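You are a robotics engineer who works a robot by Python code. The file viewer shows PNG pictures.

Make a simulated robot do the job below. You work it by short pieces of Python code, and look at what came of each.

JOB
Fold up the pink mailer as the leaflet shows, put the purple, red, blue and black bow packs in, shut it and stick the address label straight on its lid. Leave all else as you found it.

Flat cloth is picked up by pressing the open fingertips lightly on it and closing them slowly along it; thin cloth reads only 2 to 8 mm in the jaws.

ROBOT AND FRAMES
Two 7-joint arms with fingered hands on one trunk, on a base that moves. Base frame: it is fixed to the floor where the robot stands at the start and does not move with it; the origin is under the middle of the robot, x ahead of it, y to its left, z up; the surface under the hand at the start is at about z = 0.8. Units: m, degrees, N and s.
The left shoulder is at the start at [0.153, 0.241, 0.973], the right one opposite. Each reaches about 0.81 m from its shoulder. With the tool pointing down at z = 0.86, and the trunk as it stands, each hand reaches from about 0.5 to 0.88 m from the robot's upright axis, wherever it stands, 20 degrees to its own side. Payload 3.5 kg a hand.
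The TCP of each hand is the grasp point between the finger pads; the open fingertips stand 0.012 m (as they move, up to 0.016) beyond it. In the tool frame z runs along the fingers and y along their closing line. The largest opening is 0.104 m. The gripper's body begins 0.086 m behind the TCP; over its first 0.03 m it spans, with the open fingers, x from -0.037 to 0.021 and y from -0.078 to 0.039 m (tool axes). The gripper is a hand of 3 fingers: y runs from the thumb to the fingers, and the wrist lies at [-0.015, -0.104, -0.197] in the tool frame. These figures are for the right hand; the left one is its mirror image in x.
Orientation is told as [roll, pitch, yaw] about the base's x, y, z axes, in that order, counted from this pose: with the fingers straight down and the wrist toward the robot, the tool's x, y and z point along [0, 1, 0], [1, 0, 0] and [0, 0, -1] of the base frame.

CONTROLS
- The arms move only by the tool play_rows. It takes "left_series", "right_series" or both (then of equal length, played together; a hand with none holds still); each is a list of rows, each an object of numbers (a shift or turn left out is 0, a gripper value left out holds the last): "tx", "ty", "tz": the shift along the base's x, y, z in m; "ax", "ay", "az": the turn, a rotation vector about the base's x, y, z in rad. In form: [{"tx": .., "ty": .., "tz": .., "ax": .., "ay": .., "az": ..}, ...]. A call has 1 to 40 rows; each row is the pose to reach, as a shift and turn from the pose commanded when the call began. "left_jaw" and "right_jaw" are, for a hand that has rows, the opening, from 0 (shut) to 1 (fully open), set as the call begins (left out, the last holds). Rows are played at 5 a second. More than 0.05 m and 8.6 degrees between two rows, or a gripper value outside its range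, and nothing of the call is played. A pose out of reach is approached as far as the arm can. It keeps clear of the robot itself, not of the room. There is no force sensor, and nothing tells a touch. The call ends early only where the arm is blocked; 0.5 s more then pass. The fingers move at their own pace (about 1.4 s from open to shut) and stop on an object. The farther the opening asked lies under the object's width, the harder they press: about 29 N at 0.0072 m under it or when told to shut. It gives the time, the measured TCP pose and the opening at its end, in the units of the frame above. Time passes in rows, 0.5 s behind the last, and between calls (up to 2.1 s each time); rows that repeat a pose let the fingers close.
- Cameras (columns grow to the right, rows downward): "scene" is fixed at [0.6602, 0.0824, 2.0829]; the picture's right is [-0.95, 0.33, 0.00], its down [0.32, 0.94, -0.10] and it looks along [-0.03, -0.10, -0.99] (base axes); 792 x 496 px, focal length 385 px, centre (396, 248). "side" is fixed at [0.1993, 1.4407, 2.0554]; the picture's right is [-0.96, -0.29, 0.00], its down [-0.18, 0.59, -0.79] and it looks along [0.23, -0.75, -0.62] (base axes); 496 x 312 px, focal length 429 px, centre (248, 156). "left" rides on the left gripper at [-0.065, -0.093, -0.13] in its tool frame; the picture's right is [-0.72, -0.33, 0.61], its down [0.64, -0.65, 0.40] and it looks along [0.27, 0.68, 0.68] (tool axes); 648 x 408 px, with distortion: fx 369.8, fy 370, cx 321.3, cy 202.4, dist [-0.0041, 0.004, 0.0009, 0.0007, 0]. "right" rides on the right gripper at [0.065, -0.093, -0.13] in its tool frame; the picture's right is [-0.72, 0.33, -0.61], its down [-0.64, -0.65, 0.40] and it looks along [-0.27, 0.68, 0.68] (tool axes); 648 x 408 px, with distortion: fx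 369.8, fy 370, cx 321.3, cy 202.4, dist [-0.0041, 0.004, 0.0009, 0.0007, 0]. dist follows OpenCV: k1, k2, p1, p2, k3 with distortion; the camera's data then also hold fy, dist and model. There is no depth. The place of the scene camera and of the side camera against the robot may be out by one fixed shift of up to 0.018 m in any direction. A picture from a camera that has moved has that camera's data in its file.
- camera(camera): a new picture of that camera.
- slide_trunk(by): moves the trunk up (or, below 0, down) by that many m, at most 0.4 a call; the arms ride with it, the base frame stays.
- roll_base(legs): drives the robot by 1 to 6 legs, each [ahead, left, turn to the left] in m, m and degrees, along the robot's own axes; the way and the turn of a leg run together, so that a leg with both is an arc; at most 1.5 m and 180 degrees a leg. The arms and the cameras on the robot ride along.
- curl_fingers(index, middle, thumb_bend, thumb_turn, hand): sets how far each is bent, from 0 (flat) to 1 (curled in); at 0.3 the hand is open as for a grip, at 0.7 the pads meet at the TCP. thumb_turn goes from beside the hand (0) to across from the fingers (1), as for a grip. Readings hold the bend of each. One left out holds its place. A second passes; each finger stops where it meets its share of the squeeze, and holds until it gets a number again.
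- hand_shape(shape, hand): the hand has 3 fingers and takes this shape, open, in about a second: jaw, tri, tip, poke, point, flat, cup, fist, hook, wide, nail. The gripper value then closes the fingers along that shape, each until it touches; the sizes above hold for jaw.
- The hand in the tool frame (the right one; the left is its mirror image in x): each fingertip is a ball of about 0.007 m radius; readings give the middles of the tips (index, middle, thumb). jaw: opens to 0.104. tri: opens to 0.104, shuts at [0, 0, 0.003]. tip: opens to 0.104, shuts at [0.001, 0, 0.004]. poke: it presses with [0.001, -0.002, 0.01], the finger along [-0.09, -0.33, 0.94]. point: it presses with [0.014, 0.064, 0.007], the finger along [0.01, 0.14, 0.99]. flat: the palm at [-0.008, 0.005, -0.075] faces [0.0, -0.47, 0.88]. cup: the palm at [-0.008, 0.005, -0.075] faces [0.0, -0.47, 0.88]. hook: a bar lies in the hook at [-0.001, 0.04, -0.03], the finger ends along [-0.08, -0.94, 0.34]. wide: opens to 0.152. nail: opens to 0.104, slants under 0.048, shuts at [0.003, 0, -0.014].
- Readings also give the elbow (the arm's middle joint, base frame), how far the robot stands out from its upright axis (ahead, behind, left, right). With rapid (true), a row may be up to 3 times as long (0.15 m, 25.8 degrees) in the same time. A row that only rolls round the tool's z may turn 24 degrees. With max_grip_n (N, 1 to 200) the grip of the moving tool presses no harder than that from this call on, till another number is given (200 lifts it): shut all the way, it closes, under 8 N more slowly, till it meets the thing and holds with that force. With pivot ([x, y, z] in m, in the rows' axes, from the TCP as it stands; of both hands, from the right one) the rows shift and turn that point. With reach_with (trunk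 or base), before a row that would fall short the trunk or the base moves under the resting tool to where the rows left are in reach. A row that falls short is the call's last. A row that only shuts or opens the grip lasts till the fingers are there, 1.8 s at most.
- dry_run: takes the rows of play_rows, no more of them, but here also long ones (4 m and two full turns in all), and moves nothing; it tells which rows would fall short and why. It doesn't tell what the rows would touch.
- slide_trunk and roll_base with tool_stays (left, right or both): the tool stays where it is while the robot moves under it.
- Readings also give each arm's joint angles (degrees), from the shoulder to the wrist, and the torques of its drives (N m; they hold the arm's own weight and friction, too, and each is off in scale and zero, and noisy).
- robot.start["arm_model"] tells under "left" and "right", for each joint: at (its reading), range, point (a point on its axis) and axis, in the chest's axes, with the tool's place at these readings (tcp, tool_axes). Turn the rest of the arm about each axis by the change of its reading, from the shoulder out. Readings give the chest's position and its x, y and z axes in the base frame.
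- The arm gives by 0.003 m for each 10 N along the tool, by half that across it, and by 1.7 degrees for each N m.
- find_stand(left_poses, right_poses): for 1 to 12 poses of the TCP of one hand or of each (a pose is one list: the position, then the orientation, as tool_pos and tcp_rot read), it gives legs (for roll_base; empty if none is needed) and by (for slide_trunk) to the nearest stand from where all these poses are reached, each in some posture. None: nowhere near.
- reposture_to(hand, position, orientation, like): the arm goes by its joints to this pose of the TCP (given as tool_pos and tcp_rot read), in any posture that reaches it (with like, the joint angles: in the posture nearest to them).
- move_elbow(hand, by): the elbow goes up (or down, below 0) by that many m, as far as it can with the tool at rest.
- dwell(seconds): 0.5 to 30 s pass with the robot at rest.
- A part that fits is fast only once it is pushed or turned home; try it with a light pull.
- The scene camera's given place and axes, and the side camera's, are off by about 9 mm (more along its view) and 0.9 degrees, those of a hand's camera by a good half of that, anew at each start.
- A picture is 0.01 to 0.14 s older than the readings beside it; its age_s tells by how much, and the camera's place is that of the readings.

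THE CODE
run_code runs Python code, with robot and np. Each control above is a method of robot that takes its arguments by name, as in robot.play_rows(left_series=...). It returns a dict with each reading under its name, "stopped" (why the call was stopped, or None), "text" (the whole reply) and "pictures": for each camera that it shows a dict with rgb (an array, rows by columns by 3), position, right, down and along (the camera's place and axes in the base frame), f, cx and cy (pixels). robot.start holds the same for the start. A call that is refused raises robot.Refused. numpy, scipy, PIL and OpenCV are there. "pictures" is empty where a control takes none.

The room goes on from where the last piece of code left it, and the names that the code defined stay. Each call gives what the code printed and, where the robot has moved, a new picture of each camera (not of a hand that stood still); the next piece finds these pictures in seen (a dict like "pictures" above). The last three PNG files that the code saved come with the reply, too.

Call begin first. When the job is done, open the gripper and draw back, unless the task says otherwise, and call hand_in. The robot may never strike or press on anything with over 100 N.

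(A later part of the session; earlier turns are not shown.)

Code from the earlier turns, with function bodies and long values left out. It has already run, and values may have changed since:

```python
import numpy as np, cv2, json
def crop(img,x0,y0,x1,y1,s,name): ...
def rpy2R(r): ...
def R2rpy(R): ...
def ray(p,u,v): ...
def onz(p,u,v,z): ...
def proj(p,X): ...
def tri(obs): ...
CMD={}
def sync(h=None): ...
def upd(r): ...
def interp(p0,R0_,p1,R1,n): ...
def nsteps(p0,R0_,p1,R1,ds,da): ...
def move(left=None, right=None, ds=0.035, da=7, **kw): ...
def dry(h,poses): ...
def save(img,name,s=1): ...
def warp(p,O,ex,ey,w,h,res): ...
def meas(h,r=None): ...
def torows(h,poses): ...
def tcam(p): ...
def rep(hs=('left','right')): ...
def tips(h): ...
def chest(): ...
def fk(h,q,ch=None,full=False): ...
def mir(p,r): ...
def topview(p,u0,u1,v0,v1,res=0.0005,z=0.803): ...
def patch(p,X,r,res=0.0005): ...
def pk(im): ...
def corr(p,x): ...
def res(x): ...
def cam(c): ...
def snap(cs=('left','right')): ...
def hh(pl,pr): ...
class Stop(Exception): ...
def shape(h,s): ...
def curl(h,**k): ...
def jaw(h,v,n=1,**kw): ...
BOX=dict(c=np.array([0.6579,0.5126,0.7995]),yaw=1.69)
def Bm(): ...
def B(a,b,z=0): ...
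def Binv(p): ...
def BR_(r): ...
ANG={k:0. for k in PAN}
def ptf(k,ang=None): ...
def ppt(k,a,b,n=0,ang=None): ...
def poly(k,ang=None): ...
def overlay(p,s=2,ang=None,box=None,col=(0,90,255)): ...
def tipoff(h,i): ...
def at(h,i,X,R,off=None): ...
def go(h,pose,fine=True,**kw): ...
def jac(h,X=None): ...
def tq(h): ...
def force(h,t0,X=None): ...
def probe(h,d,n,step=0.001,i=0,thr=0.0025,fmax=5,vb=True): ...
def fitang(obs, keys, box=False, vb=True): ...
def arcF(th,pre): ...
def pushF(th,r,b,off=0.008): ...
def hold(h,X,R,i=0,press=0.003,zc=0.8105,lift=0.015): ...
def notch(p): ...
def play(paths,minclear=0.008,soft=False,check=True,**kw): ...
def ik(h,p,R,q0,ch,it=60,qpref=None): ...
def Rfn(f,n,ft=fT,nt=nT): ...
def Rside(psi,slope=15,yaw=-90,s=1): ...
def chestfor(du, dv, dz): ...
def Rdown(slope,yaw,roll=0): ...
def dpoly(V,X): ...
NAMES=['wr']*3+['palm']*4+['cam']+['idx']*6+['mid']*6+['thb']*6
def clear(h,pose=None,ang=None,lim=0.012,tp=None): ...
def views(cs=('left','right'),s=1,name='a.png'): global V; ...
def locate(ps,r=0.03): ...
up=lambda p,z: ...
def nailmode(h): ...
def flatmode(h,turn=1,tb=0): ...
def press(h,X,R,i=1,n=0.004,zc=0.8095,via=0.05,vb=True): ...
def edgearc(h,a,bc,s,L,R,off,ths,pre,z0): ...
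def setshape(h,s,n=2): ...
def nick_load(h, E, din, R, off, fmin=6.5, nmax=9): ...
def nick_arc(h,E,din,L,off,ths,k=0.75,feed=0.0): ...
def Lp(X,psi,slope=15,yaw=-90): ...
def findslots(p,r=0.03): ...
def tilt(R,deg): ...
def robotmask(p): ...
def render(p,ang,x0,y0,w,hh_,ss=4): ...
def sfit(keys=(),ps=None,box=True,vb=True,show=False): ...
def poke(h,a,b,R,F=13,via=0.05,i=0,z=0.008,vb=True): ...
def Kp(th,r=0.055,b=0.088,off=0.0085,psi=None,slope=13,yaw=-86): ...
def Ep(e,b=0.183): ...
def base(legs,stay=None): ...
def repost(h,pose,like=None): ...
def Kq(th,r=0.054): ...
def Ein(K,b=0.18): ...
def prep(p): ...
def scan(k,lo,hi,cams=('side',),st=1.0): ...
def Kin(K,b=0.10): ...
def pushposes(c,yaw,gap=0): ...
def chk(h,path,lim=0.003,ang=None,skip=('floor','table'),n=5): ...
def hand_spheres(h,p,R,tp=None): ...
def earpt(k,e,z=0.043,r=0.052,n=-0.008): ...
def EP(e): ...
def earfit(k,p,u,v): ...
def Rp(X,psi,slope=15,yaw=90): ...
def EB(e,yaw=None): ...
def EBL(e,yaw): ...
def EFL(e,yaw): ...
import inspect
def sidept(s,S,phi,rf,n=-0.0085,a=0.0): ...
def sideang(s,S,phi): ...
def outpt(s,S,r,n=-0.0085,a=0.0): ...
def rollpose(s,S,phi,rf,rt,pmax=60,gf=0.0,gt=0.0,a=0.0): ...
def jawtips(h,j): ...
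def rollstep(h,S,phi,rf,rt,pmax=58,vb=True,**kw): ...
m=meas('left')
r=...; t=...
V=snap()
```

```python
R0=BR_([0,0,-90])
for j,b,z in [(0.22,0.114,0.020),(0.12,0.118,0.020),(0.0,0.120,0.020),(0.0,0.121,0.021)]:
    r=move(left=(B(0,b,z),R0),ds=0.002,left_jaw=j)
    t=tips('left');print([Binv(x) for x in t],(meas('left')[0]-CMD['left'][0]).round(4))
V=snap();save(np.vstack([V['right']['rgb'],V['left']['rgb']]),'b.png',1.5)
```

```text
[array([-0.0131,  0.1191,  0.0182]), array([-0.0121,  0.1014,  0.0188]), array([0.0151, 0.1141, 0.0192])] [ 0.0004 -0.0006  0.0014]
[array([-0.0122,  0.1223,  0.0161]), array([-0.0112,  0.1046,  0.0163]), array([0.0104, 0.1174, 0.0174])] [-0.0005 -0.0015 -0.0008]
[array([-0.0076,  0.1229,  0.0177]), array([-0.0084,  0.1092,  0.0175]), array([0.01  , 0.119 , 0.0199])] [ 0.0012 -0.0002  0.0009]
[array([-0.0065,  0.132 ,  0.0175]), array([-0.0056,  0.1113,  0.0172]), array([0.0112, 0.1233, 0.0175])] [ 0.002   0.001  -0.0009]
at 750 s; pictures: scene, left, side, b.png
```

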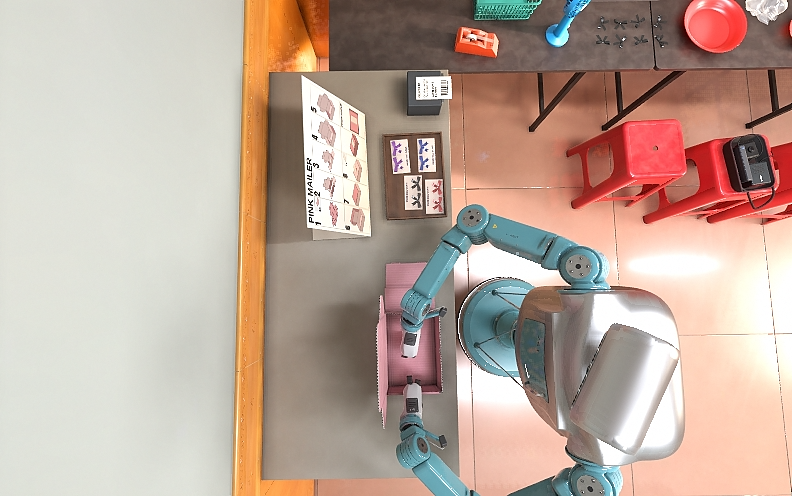

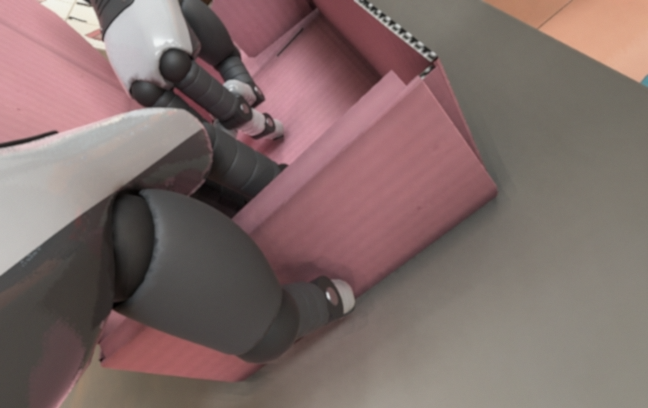

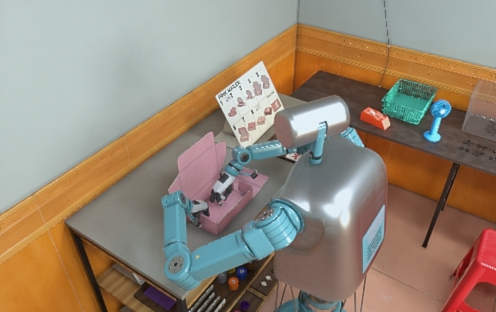

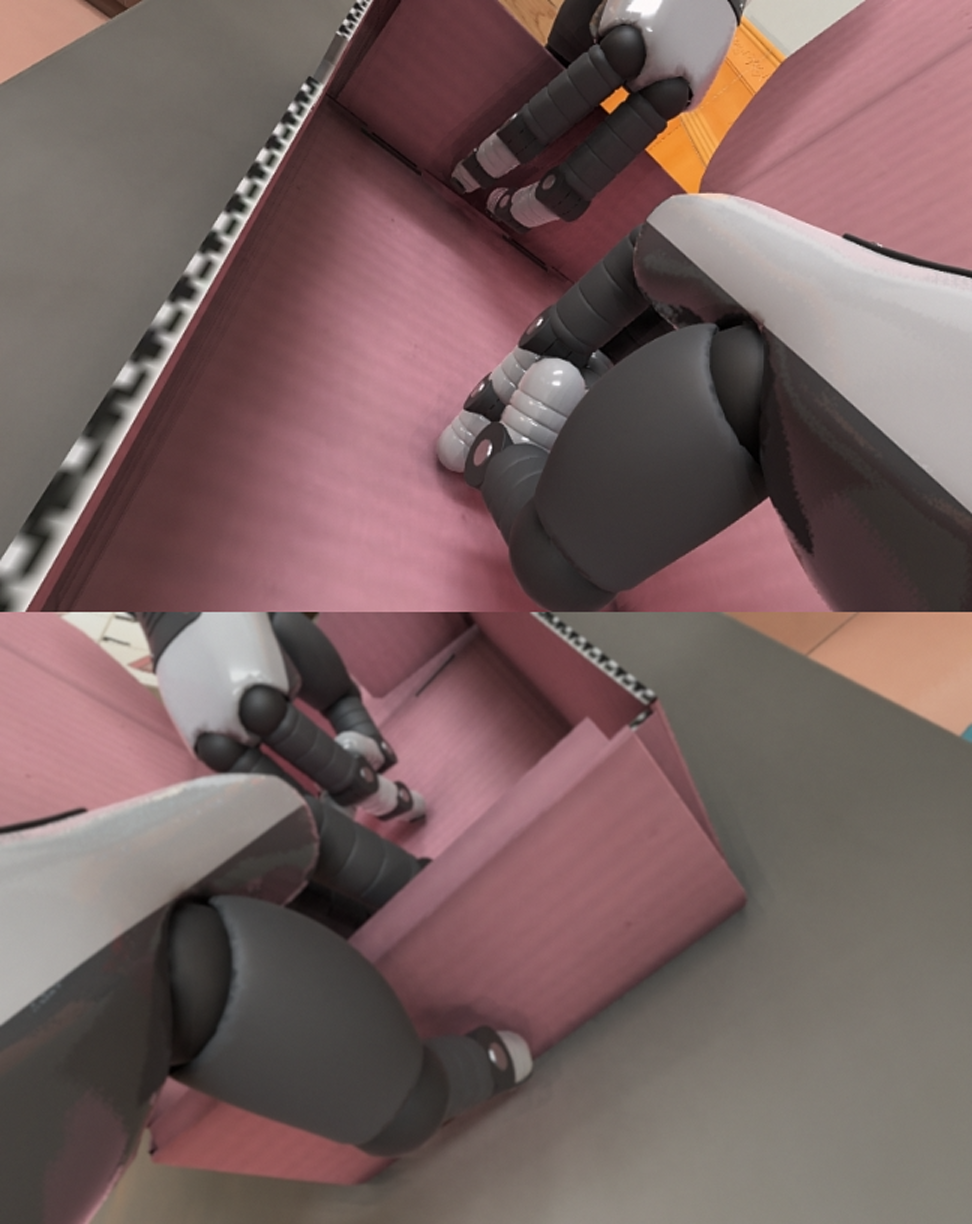

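```python
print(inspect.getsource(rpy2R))
R0=np.array([[0,1,0],[1,0,0],[0,0,-1.]])
rep();print(R2rpy(CMD['left'][1]));print([Binv(x) for x in tips('left')])
p=cam('right');crop(p['rgb'],200,30,440,210,5,'b.png')
import types
GL0=set(globals());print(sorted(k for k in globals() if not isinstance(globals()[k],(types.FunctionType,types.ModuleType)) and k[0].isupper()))
```

```text
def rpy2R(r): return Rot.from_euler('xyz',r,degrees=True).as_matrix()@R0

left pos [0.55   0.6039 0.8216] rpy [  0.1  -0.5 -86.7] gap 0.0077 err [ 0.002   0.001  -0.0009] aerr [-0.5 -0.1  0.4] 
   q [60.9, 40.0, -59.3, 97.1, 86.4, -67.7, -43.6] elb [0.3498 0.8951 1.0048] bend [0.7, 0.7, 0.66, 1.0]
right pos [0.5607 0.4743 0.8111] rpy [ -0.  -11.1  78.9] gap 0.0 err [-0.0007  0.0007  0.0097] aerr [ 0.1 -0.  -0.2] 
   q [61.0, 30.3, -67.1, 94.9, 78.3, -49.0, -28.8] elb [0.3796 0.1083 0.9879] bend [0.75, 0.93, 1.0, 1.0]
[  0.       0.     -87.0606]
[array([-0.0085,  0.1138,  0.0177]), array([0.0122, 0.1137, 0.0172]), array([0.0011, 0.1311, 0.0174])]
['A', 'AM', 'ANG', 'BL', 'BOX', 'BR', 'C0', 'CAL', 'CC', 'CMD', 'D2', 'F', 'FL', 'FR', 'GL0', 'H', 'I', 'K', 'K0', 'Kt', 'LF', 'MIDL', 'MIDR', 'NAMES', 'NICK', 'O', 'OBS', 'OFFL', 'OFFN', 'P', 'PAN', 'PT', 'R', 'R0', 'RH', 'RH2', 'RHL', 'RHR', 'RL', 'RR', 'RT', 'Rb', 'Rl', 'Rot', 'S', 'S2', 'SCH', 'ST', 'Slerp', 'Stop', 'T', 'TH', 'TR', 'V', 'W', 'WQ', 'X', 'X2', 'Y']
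at 750 s; pictures: b.png
```

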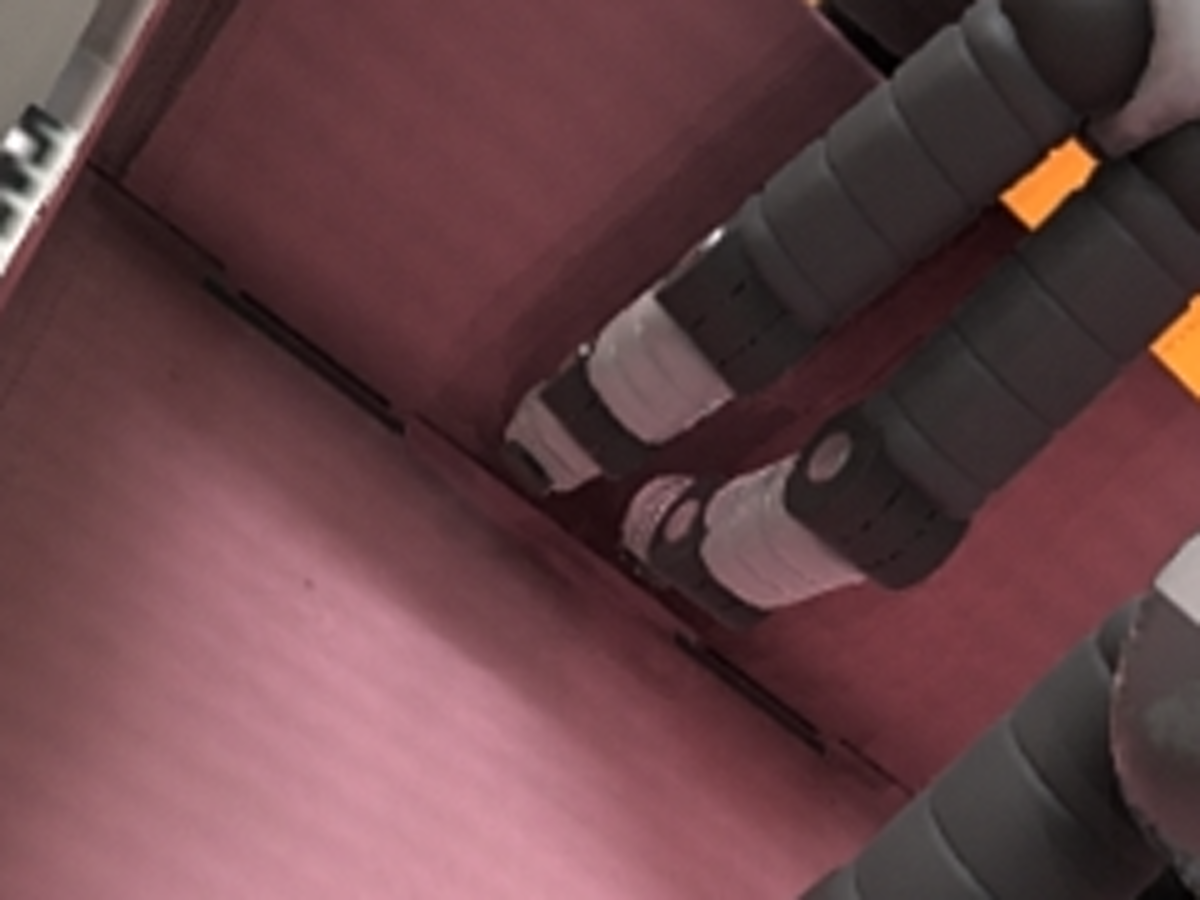

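```python
ims=[]
for j,b in [(0.13,0.119),(0.25,0.118),(0.4,0.118)]:
    r=move(left=(B(0,b,0.020),None),ds=0.002,left_jaw=j)
    print([Binv(x) for x in tips('left')])
    ims.append(cv2.resize(cam('right')['rgb'][40:210,200:440],None,fx=2.7,fy=2.7,interpolation=cv2.INTER_CUBIC))
ims.append(cv2.resize(cam('left')['rgb'],ims[0].shape[1::-1]))
save(np.vstack([np.hstack(ims[:2]),np.hstack(ims[2:])]),'b.png')
```

```text
[array([-0.0025,  0.1109,  0.0186]), array([0.0142, 0.1101, 0.0182]), array([0.0019, 0.1316, 0.0189])]
[array([-0.0046,  0.1064,  0.0184]), array([0.0131, 0.106 , 0.0184]), array([0.0016, 0.1331, 0.0184])]
[array([-0.0044,  0.09  ,  0.0169]), array([0.0127, 0.0898, 0.018 ]), array([0.0021, 0.1478, 0.0179])]
at 754 s; pictures: scene, left, side, b.png
```

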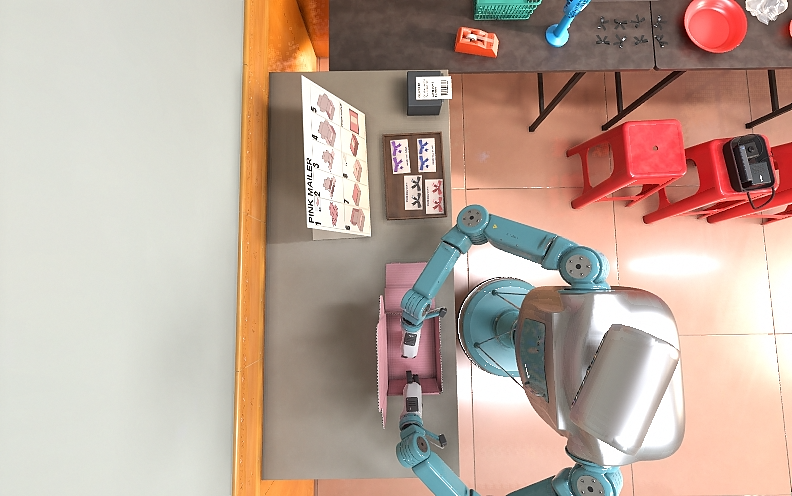

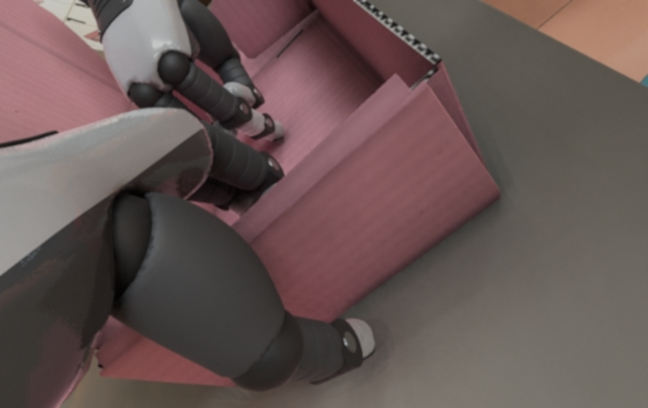

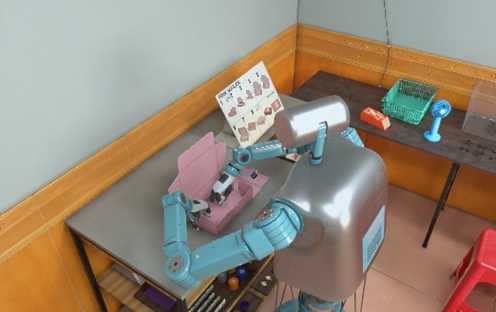

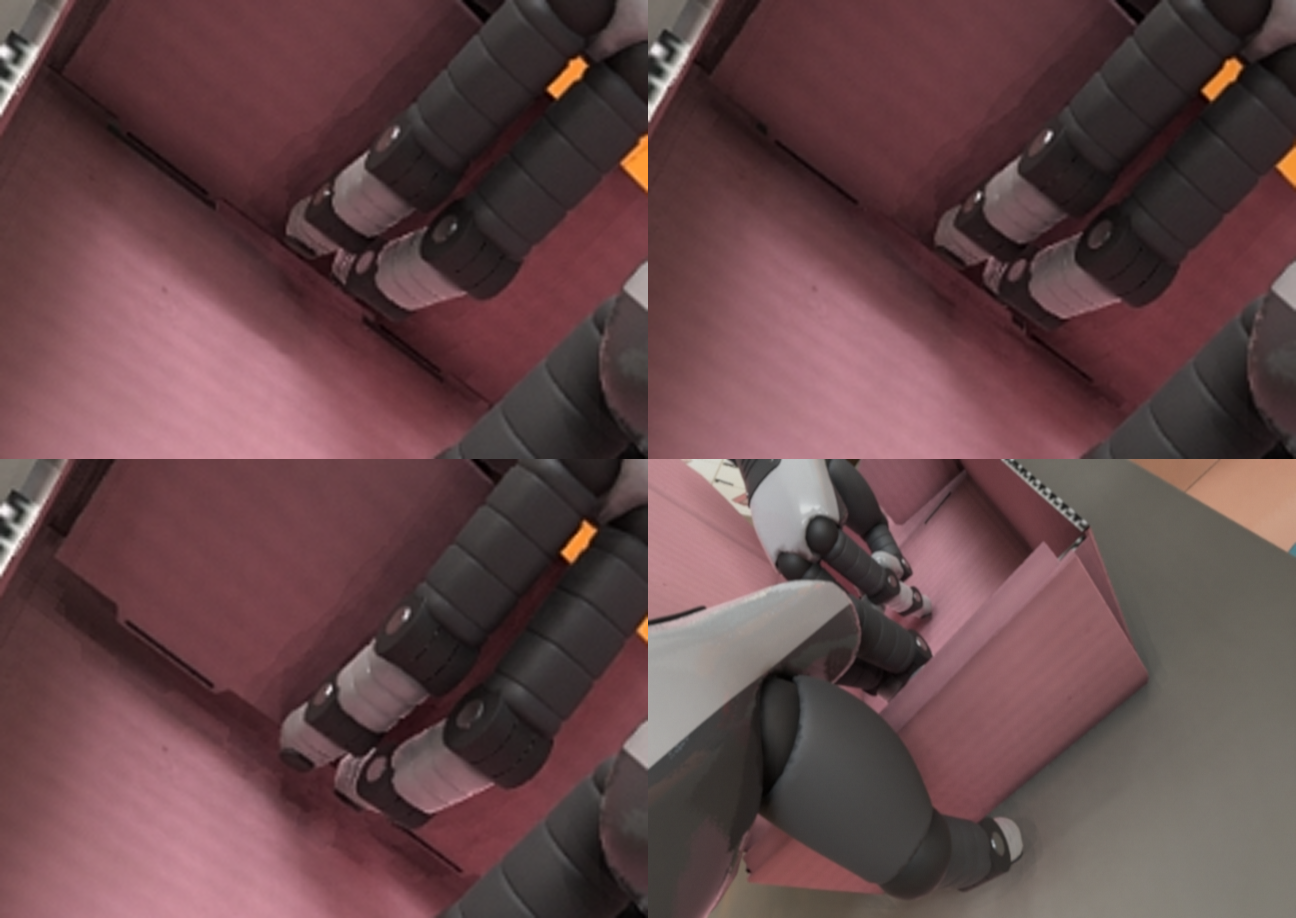

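```python
def zoomR(box=(200,40,440,210),s=2.7,c='right'):
    return cv2.resize(cam(c)['rgb'][box[1]:box[3],box[0]:box[2]],None,fx=s,fy=s,interpolation=cv2.INTER_CUBIC)
def bright(im,g=1.8): return np.clip(im.astype(float)*g,0,255).astype(np.uint8)
ims=[];ZB=(215,55,325,135)
move(left=(B(0,0.114,0.028),None),ds=0.002,left_jaw=0.28)
for j,b,z in [(0.2,0.116,0.028),(0.1,0.119,0.026),(0.0,0.121,0.024),(0.0,0.121,0.018),(0.0,0.121,0.012),(0.0,0.121,0.008)]:
    r=move(left=(B(0,b,z),None),ds=0.002,left_jaw=j)
    print([Binv(x) for x in tips('left')],(meas('left')[0]-CMD['left'][0]).round(4))
    ims.append(bright(zoomR(ZB,4)))
save(np.vstack([np.hstack(ims[:3]),np.hstack(ims[3:])]),'b.png')
```

```text
[array([-0.0039,  0.1022,  0.025 ]), array([0.0125, 0.1013, 0.0255]), array([0.0013, 0.1318, 0.0269])] [0.0017 0.0023 0.001 ]
[array([-0.0047,  0.1102,  0.0235]), array([0.013 , 0.1085, 0.0231]), array([0.0021, 0.1276, 0.0253])] [ 0.0023  0.0019 -0.0008]
[array([-0.0032,  0.1103,  0.0228]), array([0.0119, 0.109 , 0.0233]), array([-0.    ,  0.1265,  0.0247])] [-0.0001 -0.001   0.0019]
[array([-0.0023,  0.1094,  0.0228]), array([0.0119, 0.1074, 0.0237]), array([0.0008, 0.1257, 0.0247])] [ 0.0008 -0.0018  0.0079]
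LARGE ERR left 0.013479643976612521
[array([-0.0025,  0.1099,  0.0223]), array([0.0117, 0.1078, 0.0233]), array([0.0007, 0.1262, 0.0242])] [ 0.0007 -0.0013  0.0134]
LARGE ERR left 0.01607355783642407
[array([-0.0013,  0.1097,  0.0208]), array([0.013 , 0.1103, 0.0223]), array([0.0022, 0.1274, 0.0232])] [ 0.0019 -0.0014  0.0159]
at 761 s; pictures: scene, left, side, b.png
```

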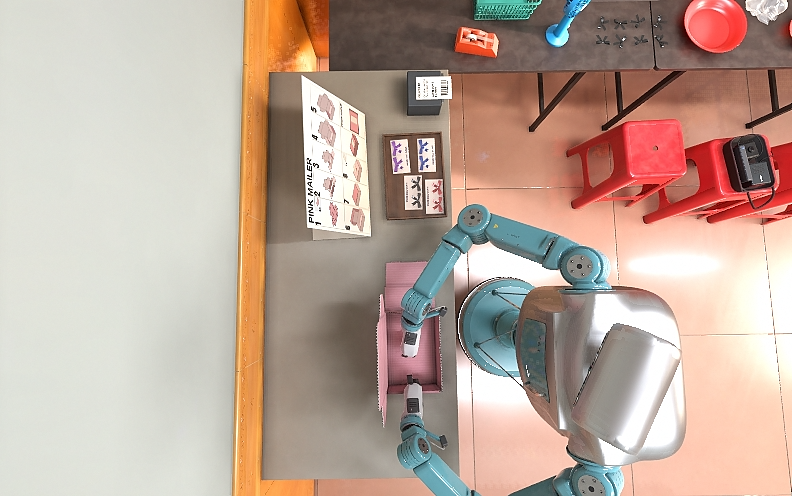

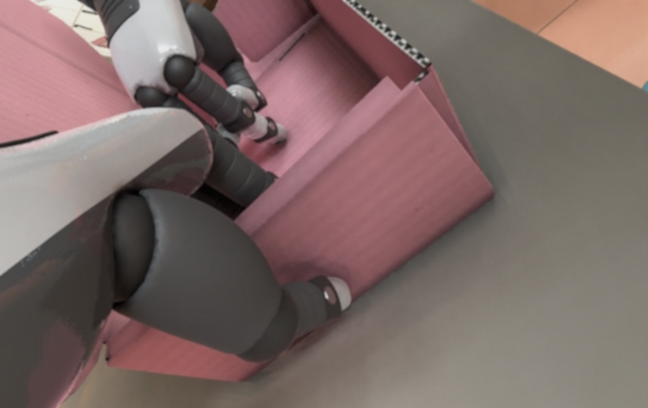

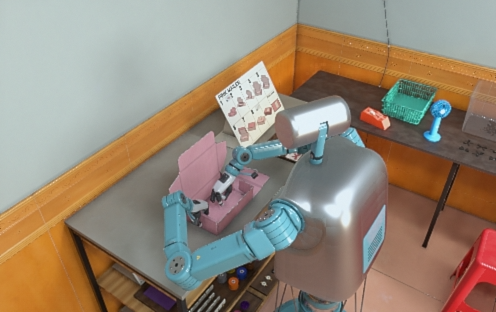

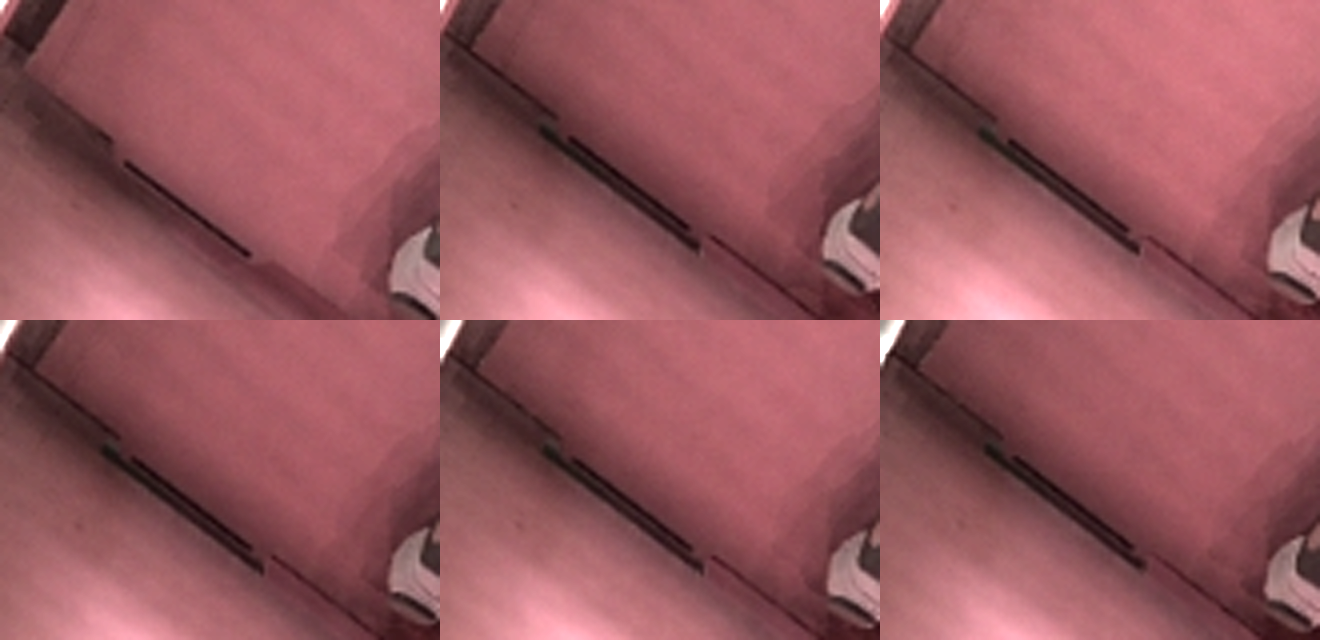

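```python
ims=[]
move(left=(B(0,0.1195,0.014),None),ds=0.002)
for j in [0.03,0.06,0.085,0.11,0.135,0.16]:
    z=Binv(meas('left')[0])[2]-0.010
    r=move(left=(B(0,0.1195,max(z,0.008)),None),ds=0.002,left_jaw=j)
    print(j,[Binv(x) for x in tips('left')],(meas('left')[0]-CMD['left'][0]).round(4))
    ims.append(bright(zoomR(ZB,4)))
save(np.vstack([np.hstack(ims[:3]),np.hstack(ims[3:])]),'b.png')
```

```text
0.03 [array([-0.0013,  0.1097,  0.0212]), array([0.0122, 0.1093, 0.0219]), array([0.0022, 0.1274, 0.0236])] [0.0018 0.0001 0.01  ]
0.06 [array([-0.0038,  0.1086,  0.02  ]), array([0.0133, 0.1089, 0.0205]), array([0.001 , 0.1267, 0.0221])] [ 0.0029 -0.0004  0.0086]
0.085 [array([-0.0045,  0.1085,  0.0161]), array([0.0131, 0.1079, 0.0158]), array([0.0021, 0.1262, 0.0174])] [ 0.0022 -0.0005  0.0061]
0.11 [array([-0.0071,  0.1073,  0.0098]), array([0.0108, 0.1065, 0.0101]), array([0.0006, 0.1297, 0.011 ])] [ 0.0004 -0.001   0.0036]
0.135 [array([-0.006 ,  0.1073,  0.0093]), array([0.0105, 0.1063, 0.0097]), array([0.0003, 0.1296, 0.0106])] [ 0.0001 -0.0012  0.0042]
0.16 [array([-0.0035,  0.1089,  0.0094]), array([0.0129, 0.1067, 0.0097]), array([0.0022, 0.1301, 0.0108])] [0.002  0.0007 0.0033]
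at 766 s; pictures: scene, left, side, b.png
```

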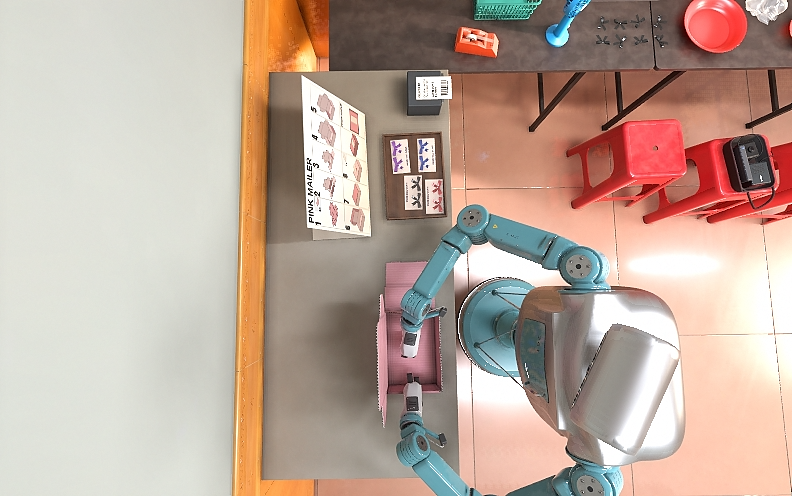

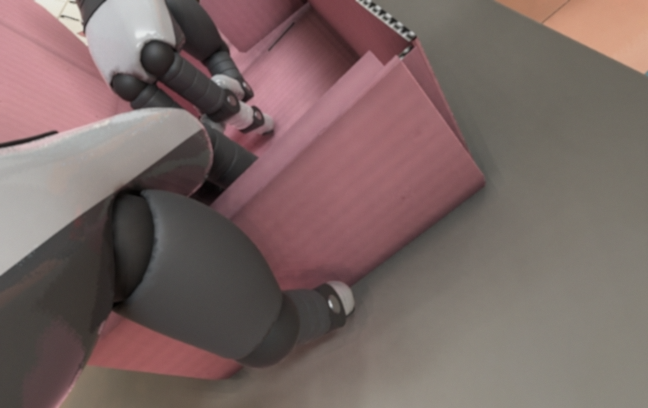

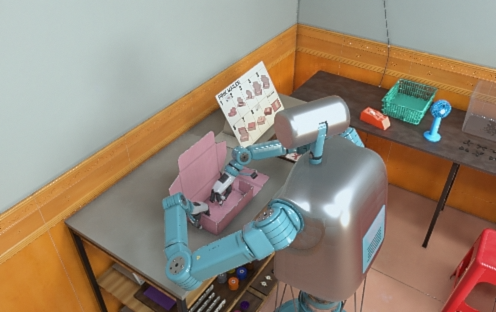

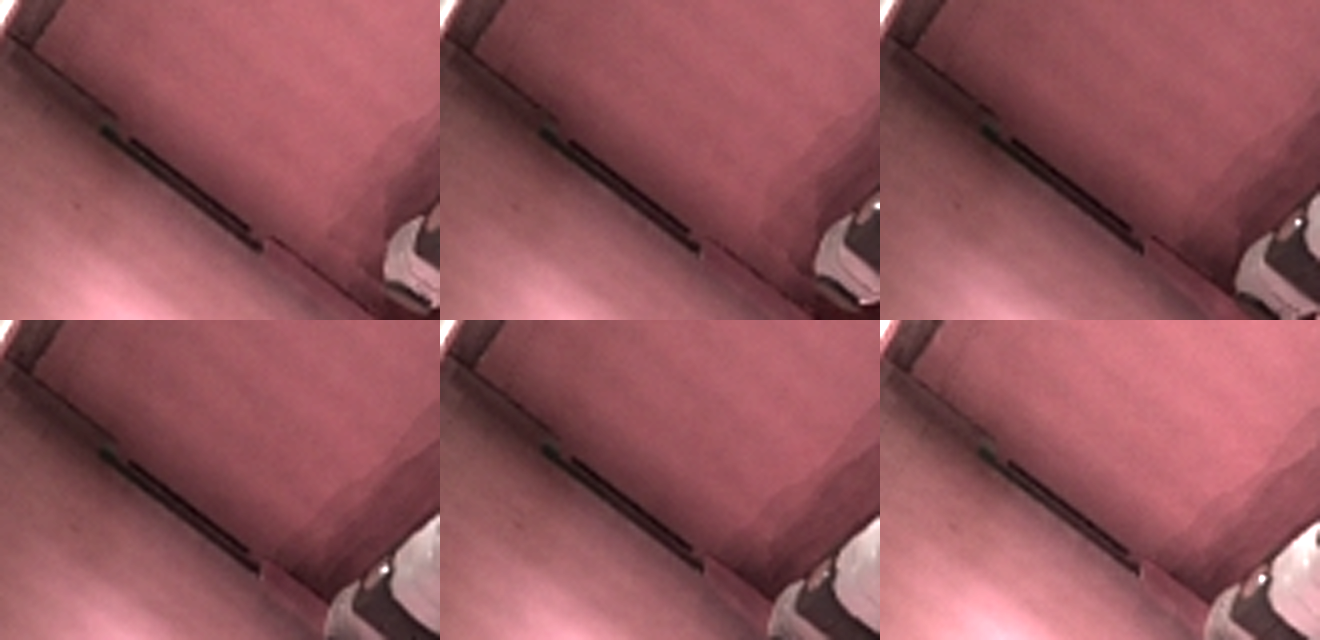

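```python
ims=[]
for j,z in [(0.16,0.013),(0.16,0.015),(0.19,0.015),(0.22,0.015),(0.25,0.015),(0.29,0.015)]:
    r=move(left=(B(0,0.1185,z),None),ds=0.002,left_jaw=j)
    print(j,[Binv(x) for x in tips('left')],(meas('left')[0]-CMD['left'][0]).round(4))
    ims.append(bright(zoomR(ZB,4)))
save(np.vstack([np.hstack(ims[:3]),np.hstack(ims[3:])]),'b.png')
```

```text
0.16 [array([-0.0048,  0.1045,  0.0093]), array([0.0129, 0.1058, 0.009 ]), array([0.0016, 0.1312, 0.0118])] [0.0011 0.002  0.0004]
0.16 [array([-0.0035,  0.1043,  0.0098]), array([0.013 , 0.1068, 0.0106]), array([0.0029, 0.131 , 0.0125])] [ 0.0024  0.0018 -0.001 ]
0.19 [array([-0.0045,  0.1051,  0.0106]), array([0.011 , 0.1044, 0.0104]), array([0.0008, 0.1318, 0.0129])] [ 0.0016  0.0004 -0.0013]
0.22 [array([-0.0048,  0.1024,  0.0105]), array([0.0125, 0.1024, 0.0109]), array([0.0014, 0.1328, 0.0126])] [ 0.0015  0.0003 -0.0012]
0.25 [array([-0.0045,  0.098 ,  0.0093]), array([0.0127, 0.0987, 0.0103]), array([0.0014, 0.1393, 0.0109])] [ 0.0014  0.0005 -0.0012]
0.29 [array([-0.0042,  0.0968,  0.0091]), array([0.0136, 0.0956, 0.0097]), array([0.0028, 0.1411, 0.0105])] [ 0.0014  0.0004 -0.0013]
at 771 s; pictures: scene, left, side, b.png
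```

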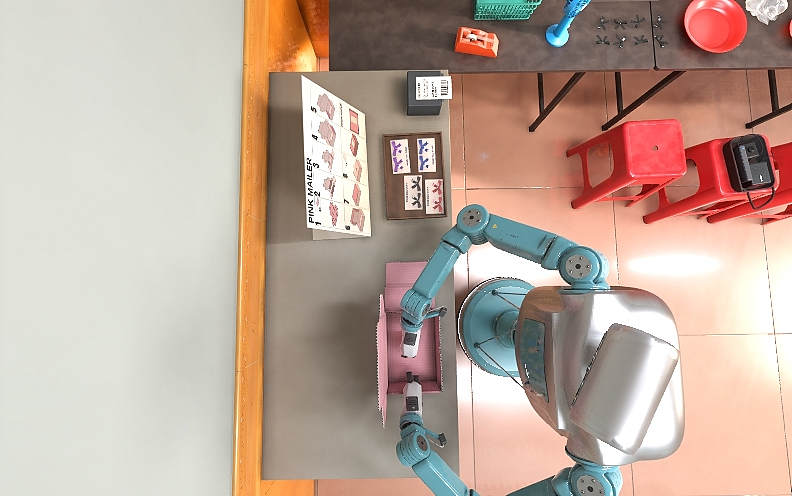

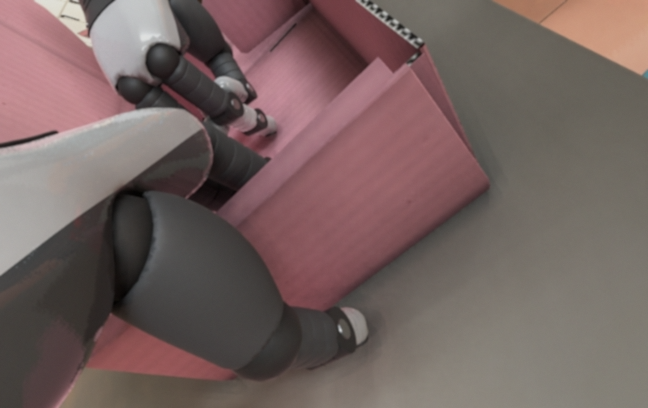

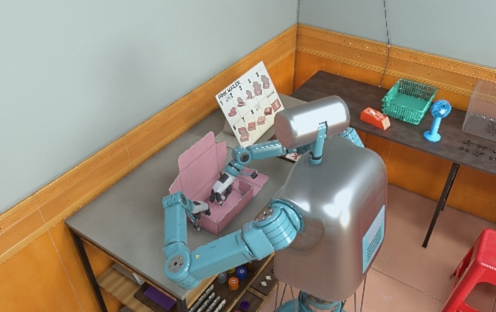

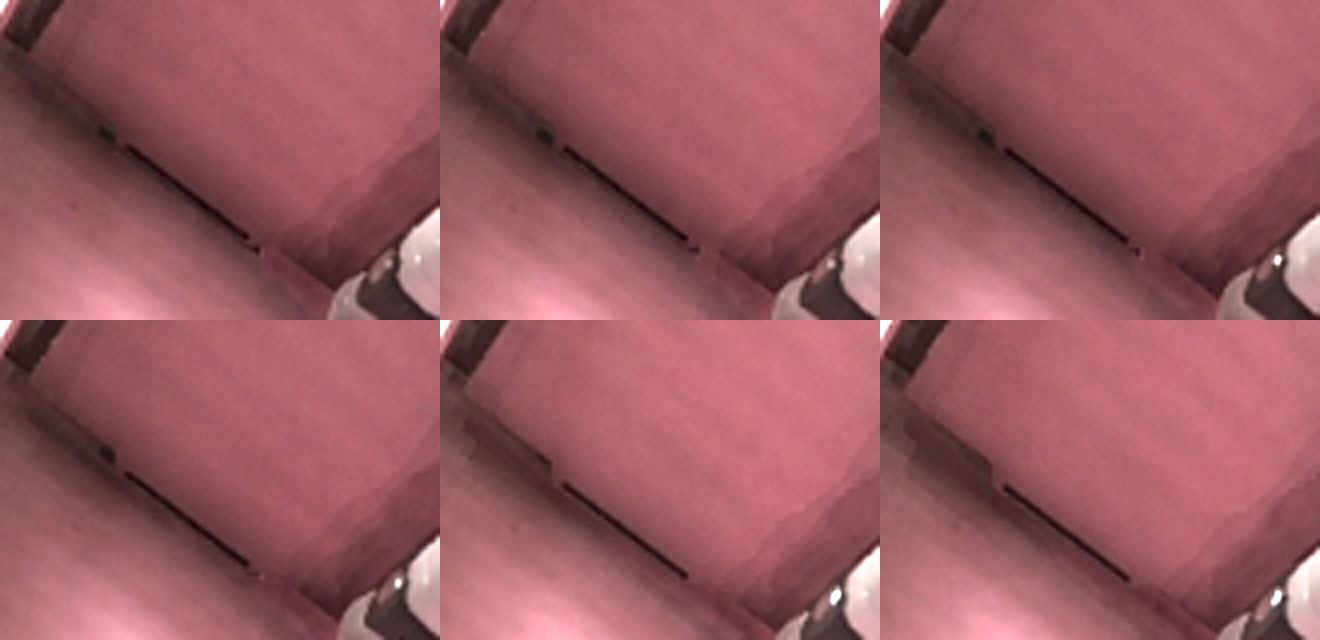

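```python
ANG.update(sideang(1,90,178))
print(NAMES)
res=[]
for aL,tL in [(0,0),(-0.02,0),(-0.035,0),(-0.035,10),(-0.045,10)]:
    pl=(B(aL,0.1195,0.02),tilt(BR_([0,0,-90]),tL))
    cl=[c for c in clear('left',pl,None,0.008,tp=jawtips('left',0.13)) if c[0] in 'FK' or c.startswith('lid')]
    for aR in (0.035,0.045,0.055):
        for pit,yw,tr in [(0,90,8),(-10,90,8),(-20,90,8),(-10,75,0),(-20,75,0),(-30,80,0)]:
            Rr=tilt(BR_([0,pit,yw]),tr);pr=at('right',0,B(aR,0.1195,0.081),Rr,np.array([0,0,0.003]))
            c=[c for c in clear('right',pr,None,0.01) if c.split('-')[0] in ('lid','tuck','wL','K','F')]
            res.append((round(hh(pl,pr),3),aL,tL,aR,pit,yw,tr,cl,c))
for x in sorted(res,key=lambda x:-x[0]):
    if not x[-1] and x[0]>0.008: print(x)
```

```text
['wr', 'wr', 'wr', 'palm', 'palm', 'palm', 'palm', 'cam', 'idx', 'idx', 'idx', 'idx', 'idx', 'idx', 'mid', 'mid', 'mid', 'mid', 'mid', 'mid', 'thb', 'thb', 'thb', 'thb', 'thb', 'thb']
(np.float64(0.056), -0.045, 10, 0.045, -30, 80, 0, [], [])
(np.float64(0.054), -0.045, 10, 0.045, -10, 75, 0, [], [])
(np.float64(0.052), -0.045, 10, 0.045, -20, 75, 0, [], [])
(np.float64(0.046), -0.035, 10, 0.045, -30, 80, 0, [], [])
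(np.float64(0.046), -0.045, 10, 0.035, -30, 80, 0, [], [])
(np.float64(0.046), -0.045, 10, 0.045, -10, 90, 8, [], [])
(np.float64(0.045), -0.035, 10, 0.045, -10, 75, 0, [], [])
(np.float64(0.045), -0.045, 10, 0.035, -10, 75, 0, [], [])
(np.float64(0.043), -0.035, 10, 0.045, -20, 75, 0, [], [])
(np.float64(0.043), -0.045, 10, 0.035, -20, 90, 8, [], [])
(np.float64(0.043), -0.045, 10, 0.035, -20, 75, 0, [], [])
(np.float64(0.039), -0.045, 10, 0.045, 0, 90, 8, [], [])
(np.float64(0.037), -0.035, 10, 0.045, -10, 90, 8, [], [])
(np.float64(0.037), -0.045, 10, 0.035, -10, 90, 8, [], [])
(np.float64(0.036), -0.035, 10, 0.035, -30, 80, 0, [], [])
(np.float64(0.035), -0.035, 10, 0.035, -10, 75, 0, [], [])
(np.float64(0.034), -0.035, 0, 0.045, -30, 80, 0, [], [])
(np.float64(0.034), -0.035, 10, 0.035, -20, 75, 0, [], [])
(np.float64(0.033), -0.035, 10, 0.035, -20, 90, 8, [], [])
(np.float64(0.03), -0.035, 0, 0.045, -20, 75, 0, [], [])
(np.float64(0.03), -0.035, 10, 0.045, 0, 90, 8, [], [])
(np.float64(0.03), -0.045, 10, 0.035, 0, 90, 8, [], [])
(np.float64(0.029), -0.035, 0, 0.045, -10, 75, 0, [], [])
(np.float64(0.029), -0.035, 10, 0.035, -10, 90, 8, [], [])
(np.float64(0.024), -0.035, 0, 0.035, -30, 80, 0, [], [])
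(np.float64(0.021), -0.035, 0, 0.035, -10, 75, 0, [], [])
(np.float64(0.021), -0.035, 10, 0.035, 0, 90, 8, [], [])
(np.float64(0.02), -0.02, 0, 0.045, -30, 80, 0, [], [])
(np.float64(0.02), -0.035, 0, 0.035, -20, 75, 0, [], [])
(np.float64(0.018), -0.035, 0, 0.045, -10, 90, 8, [], [])
(np.float64(0.016), -0.02, 0, 0.045, -10, 75, 0, [], [])
(np.float64(0.016), -0.02, 0, 0.045, -20, 75, 0, [], [])
(np.float64(0.016), -0.035, 0, 0.035, -20, 90, 8, [], [])
(np.float64(0.011), -0.035, 0, 0.035, -10, 90, 8, [], [])
(np.float64(0.01), -0.02, 0, 0.035, -30, 80, 0, [], [])
at 771 s; pictures: none, as the robot has not moved
```

```python
BOX['c'][1]-=0.001
RLp=tilt(BR_([0,0,-90]),12)
move(left=(B(0,0.1195,0.018),None),ds=0.002,left_jaw=0.22)
move(left=(B(-0.015,0.1195,0.021),RLp),ds=0.002,da=1.5,left_jaw=0.2)
r=move(left=(B(-0.015,0.1205,0.021),RLp),left_jaw=0.14)
print([Binv(x) for x in tips('left')],(meas('left')[0]-CMD['left'][0]).round(4))
im0=bright(zoomR(ZB,4))
move(right=up(CMD['right'],0.015),ds=0.004)
go('right',[(B(0.02,-0.03,0.12),BR_([0,-10,75]))])
setshape('right','jaw');jaw('right',0.0);r=jaw('right',0.0);print(r['right_fingertips'])
RRp=BR_([0,-6,78])
pr=(B(0.045,0.1205,0.095),RRp)
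print(chk('right',[up(pr,0.02),pr]),hh(CMD['left'],pr),hh(CMD['left'],up(pr,-0.03)))
print([Binv(x) for x in tips('left')])
save(im0,'b.png')
```

```text
[array([-0.0186,  0.1117,  0.0174]), array([-0.0012,  0.1107,  0.0207]), array([-0.0126,  0.1304,  0.0205])] [ 0.0018  0.0033 -0.0004]
right jaw [0.3, 0.31, 0.3, 0.97] [[0.006, 0.058, 0.0031], [-0.0108, 0.0591, 0.0042], [0.0, -0.0599, 0.0017]]
[[0.0056, 0.002, 0.0039], [-0.0101, 0.0001, 0.0033], [-0.0001, -0.0009, 0.0007]]
right contacts {} | every row is in reach
True 0.03098648457647563 0.03139768889721891
[array([-0.0181,  0.1065,  0.0165]), array([-0.0005,  0.1085,  0.0202]), array([-0.0117,  0.1333,  0.0183])]
at 785 s; pictures: scene, right, left, side, b.png
```

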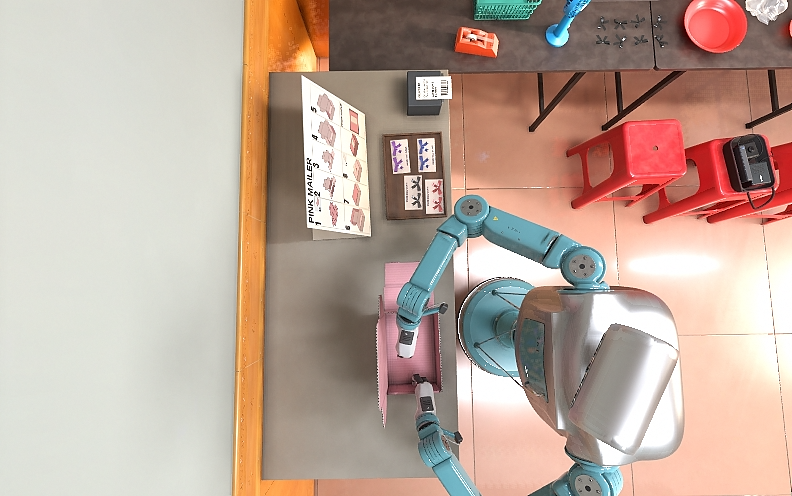

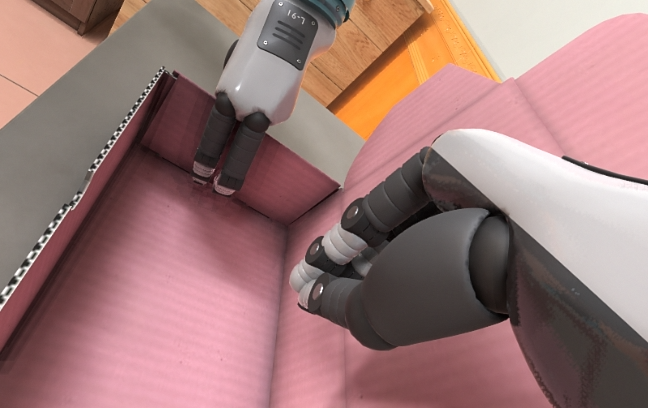

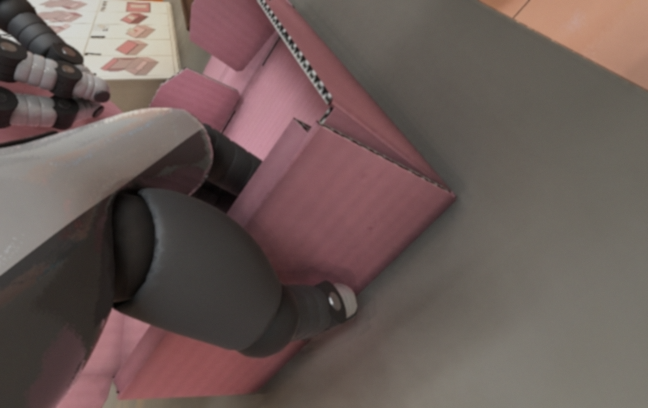

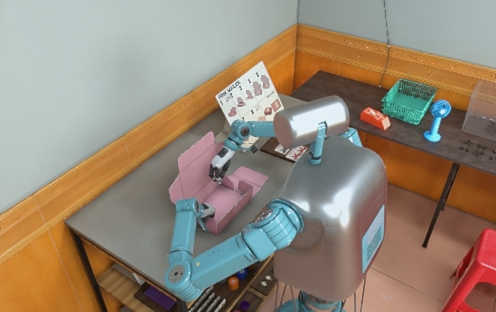

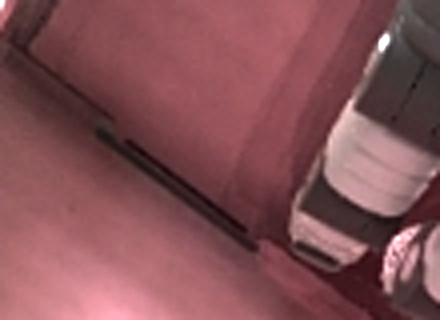

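```python
r=jaw('right',0.03);r=jaw('right',0.03);print(r['right_fingertips'])
V=snap()
ANG.update(sideang(1,90,178))
a=cv2.resize(V['left']['rgb'][80:170,270:370],None,fx=6.4,fy=6.4,interpolation=cv2.INTER_CUBIC)
b=overlay(V['left'],6,box=(270,80,377,176))
c=bright(cv2.resize(V['right']['rgb'][60:240,130:350],None,fx=5,fy=5,interpolation=cv2.INTER_CUBIC),1.5)
save(np.hstack([a,b]),'a.png');save(c,'b.png')
```

```text
[[0.0063, 0.0083, 0.005], [-0.0112, 0.0091, 0.0042], [-0.001, -0.0096, 0.0028]]
at 786 s; pictures: scene, right, side, a.png, b.png
```

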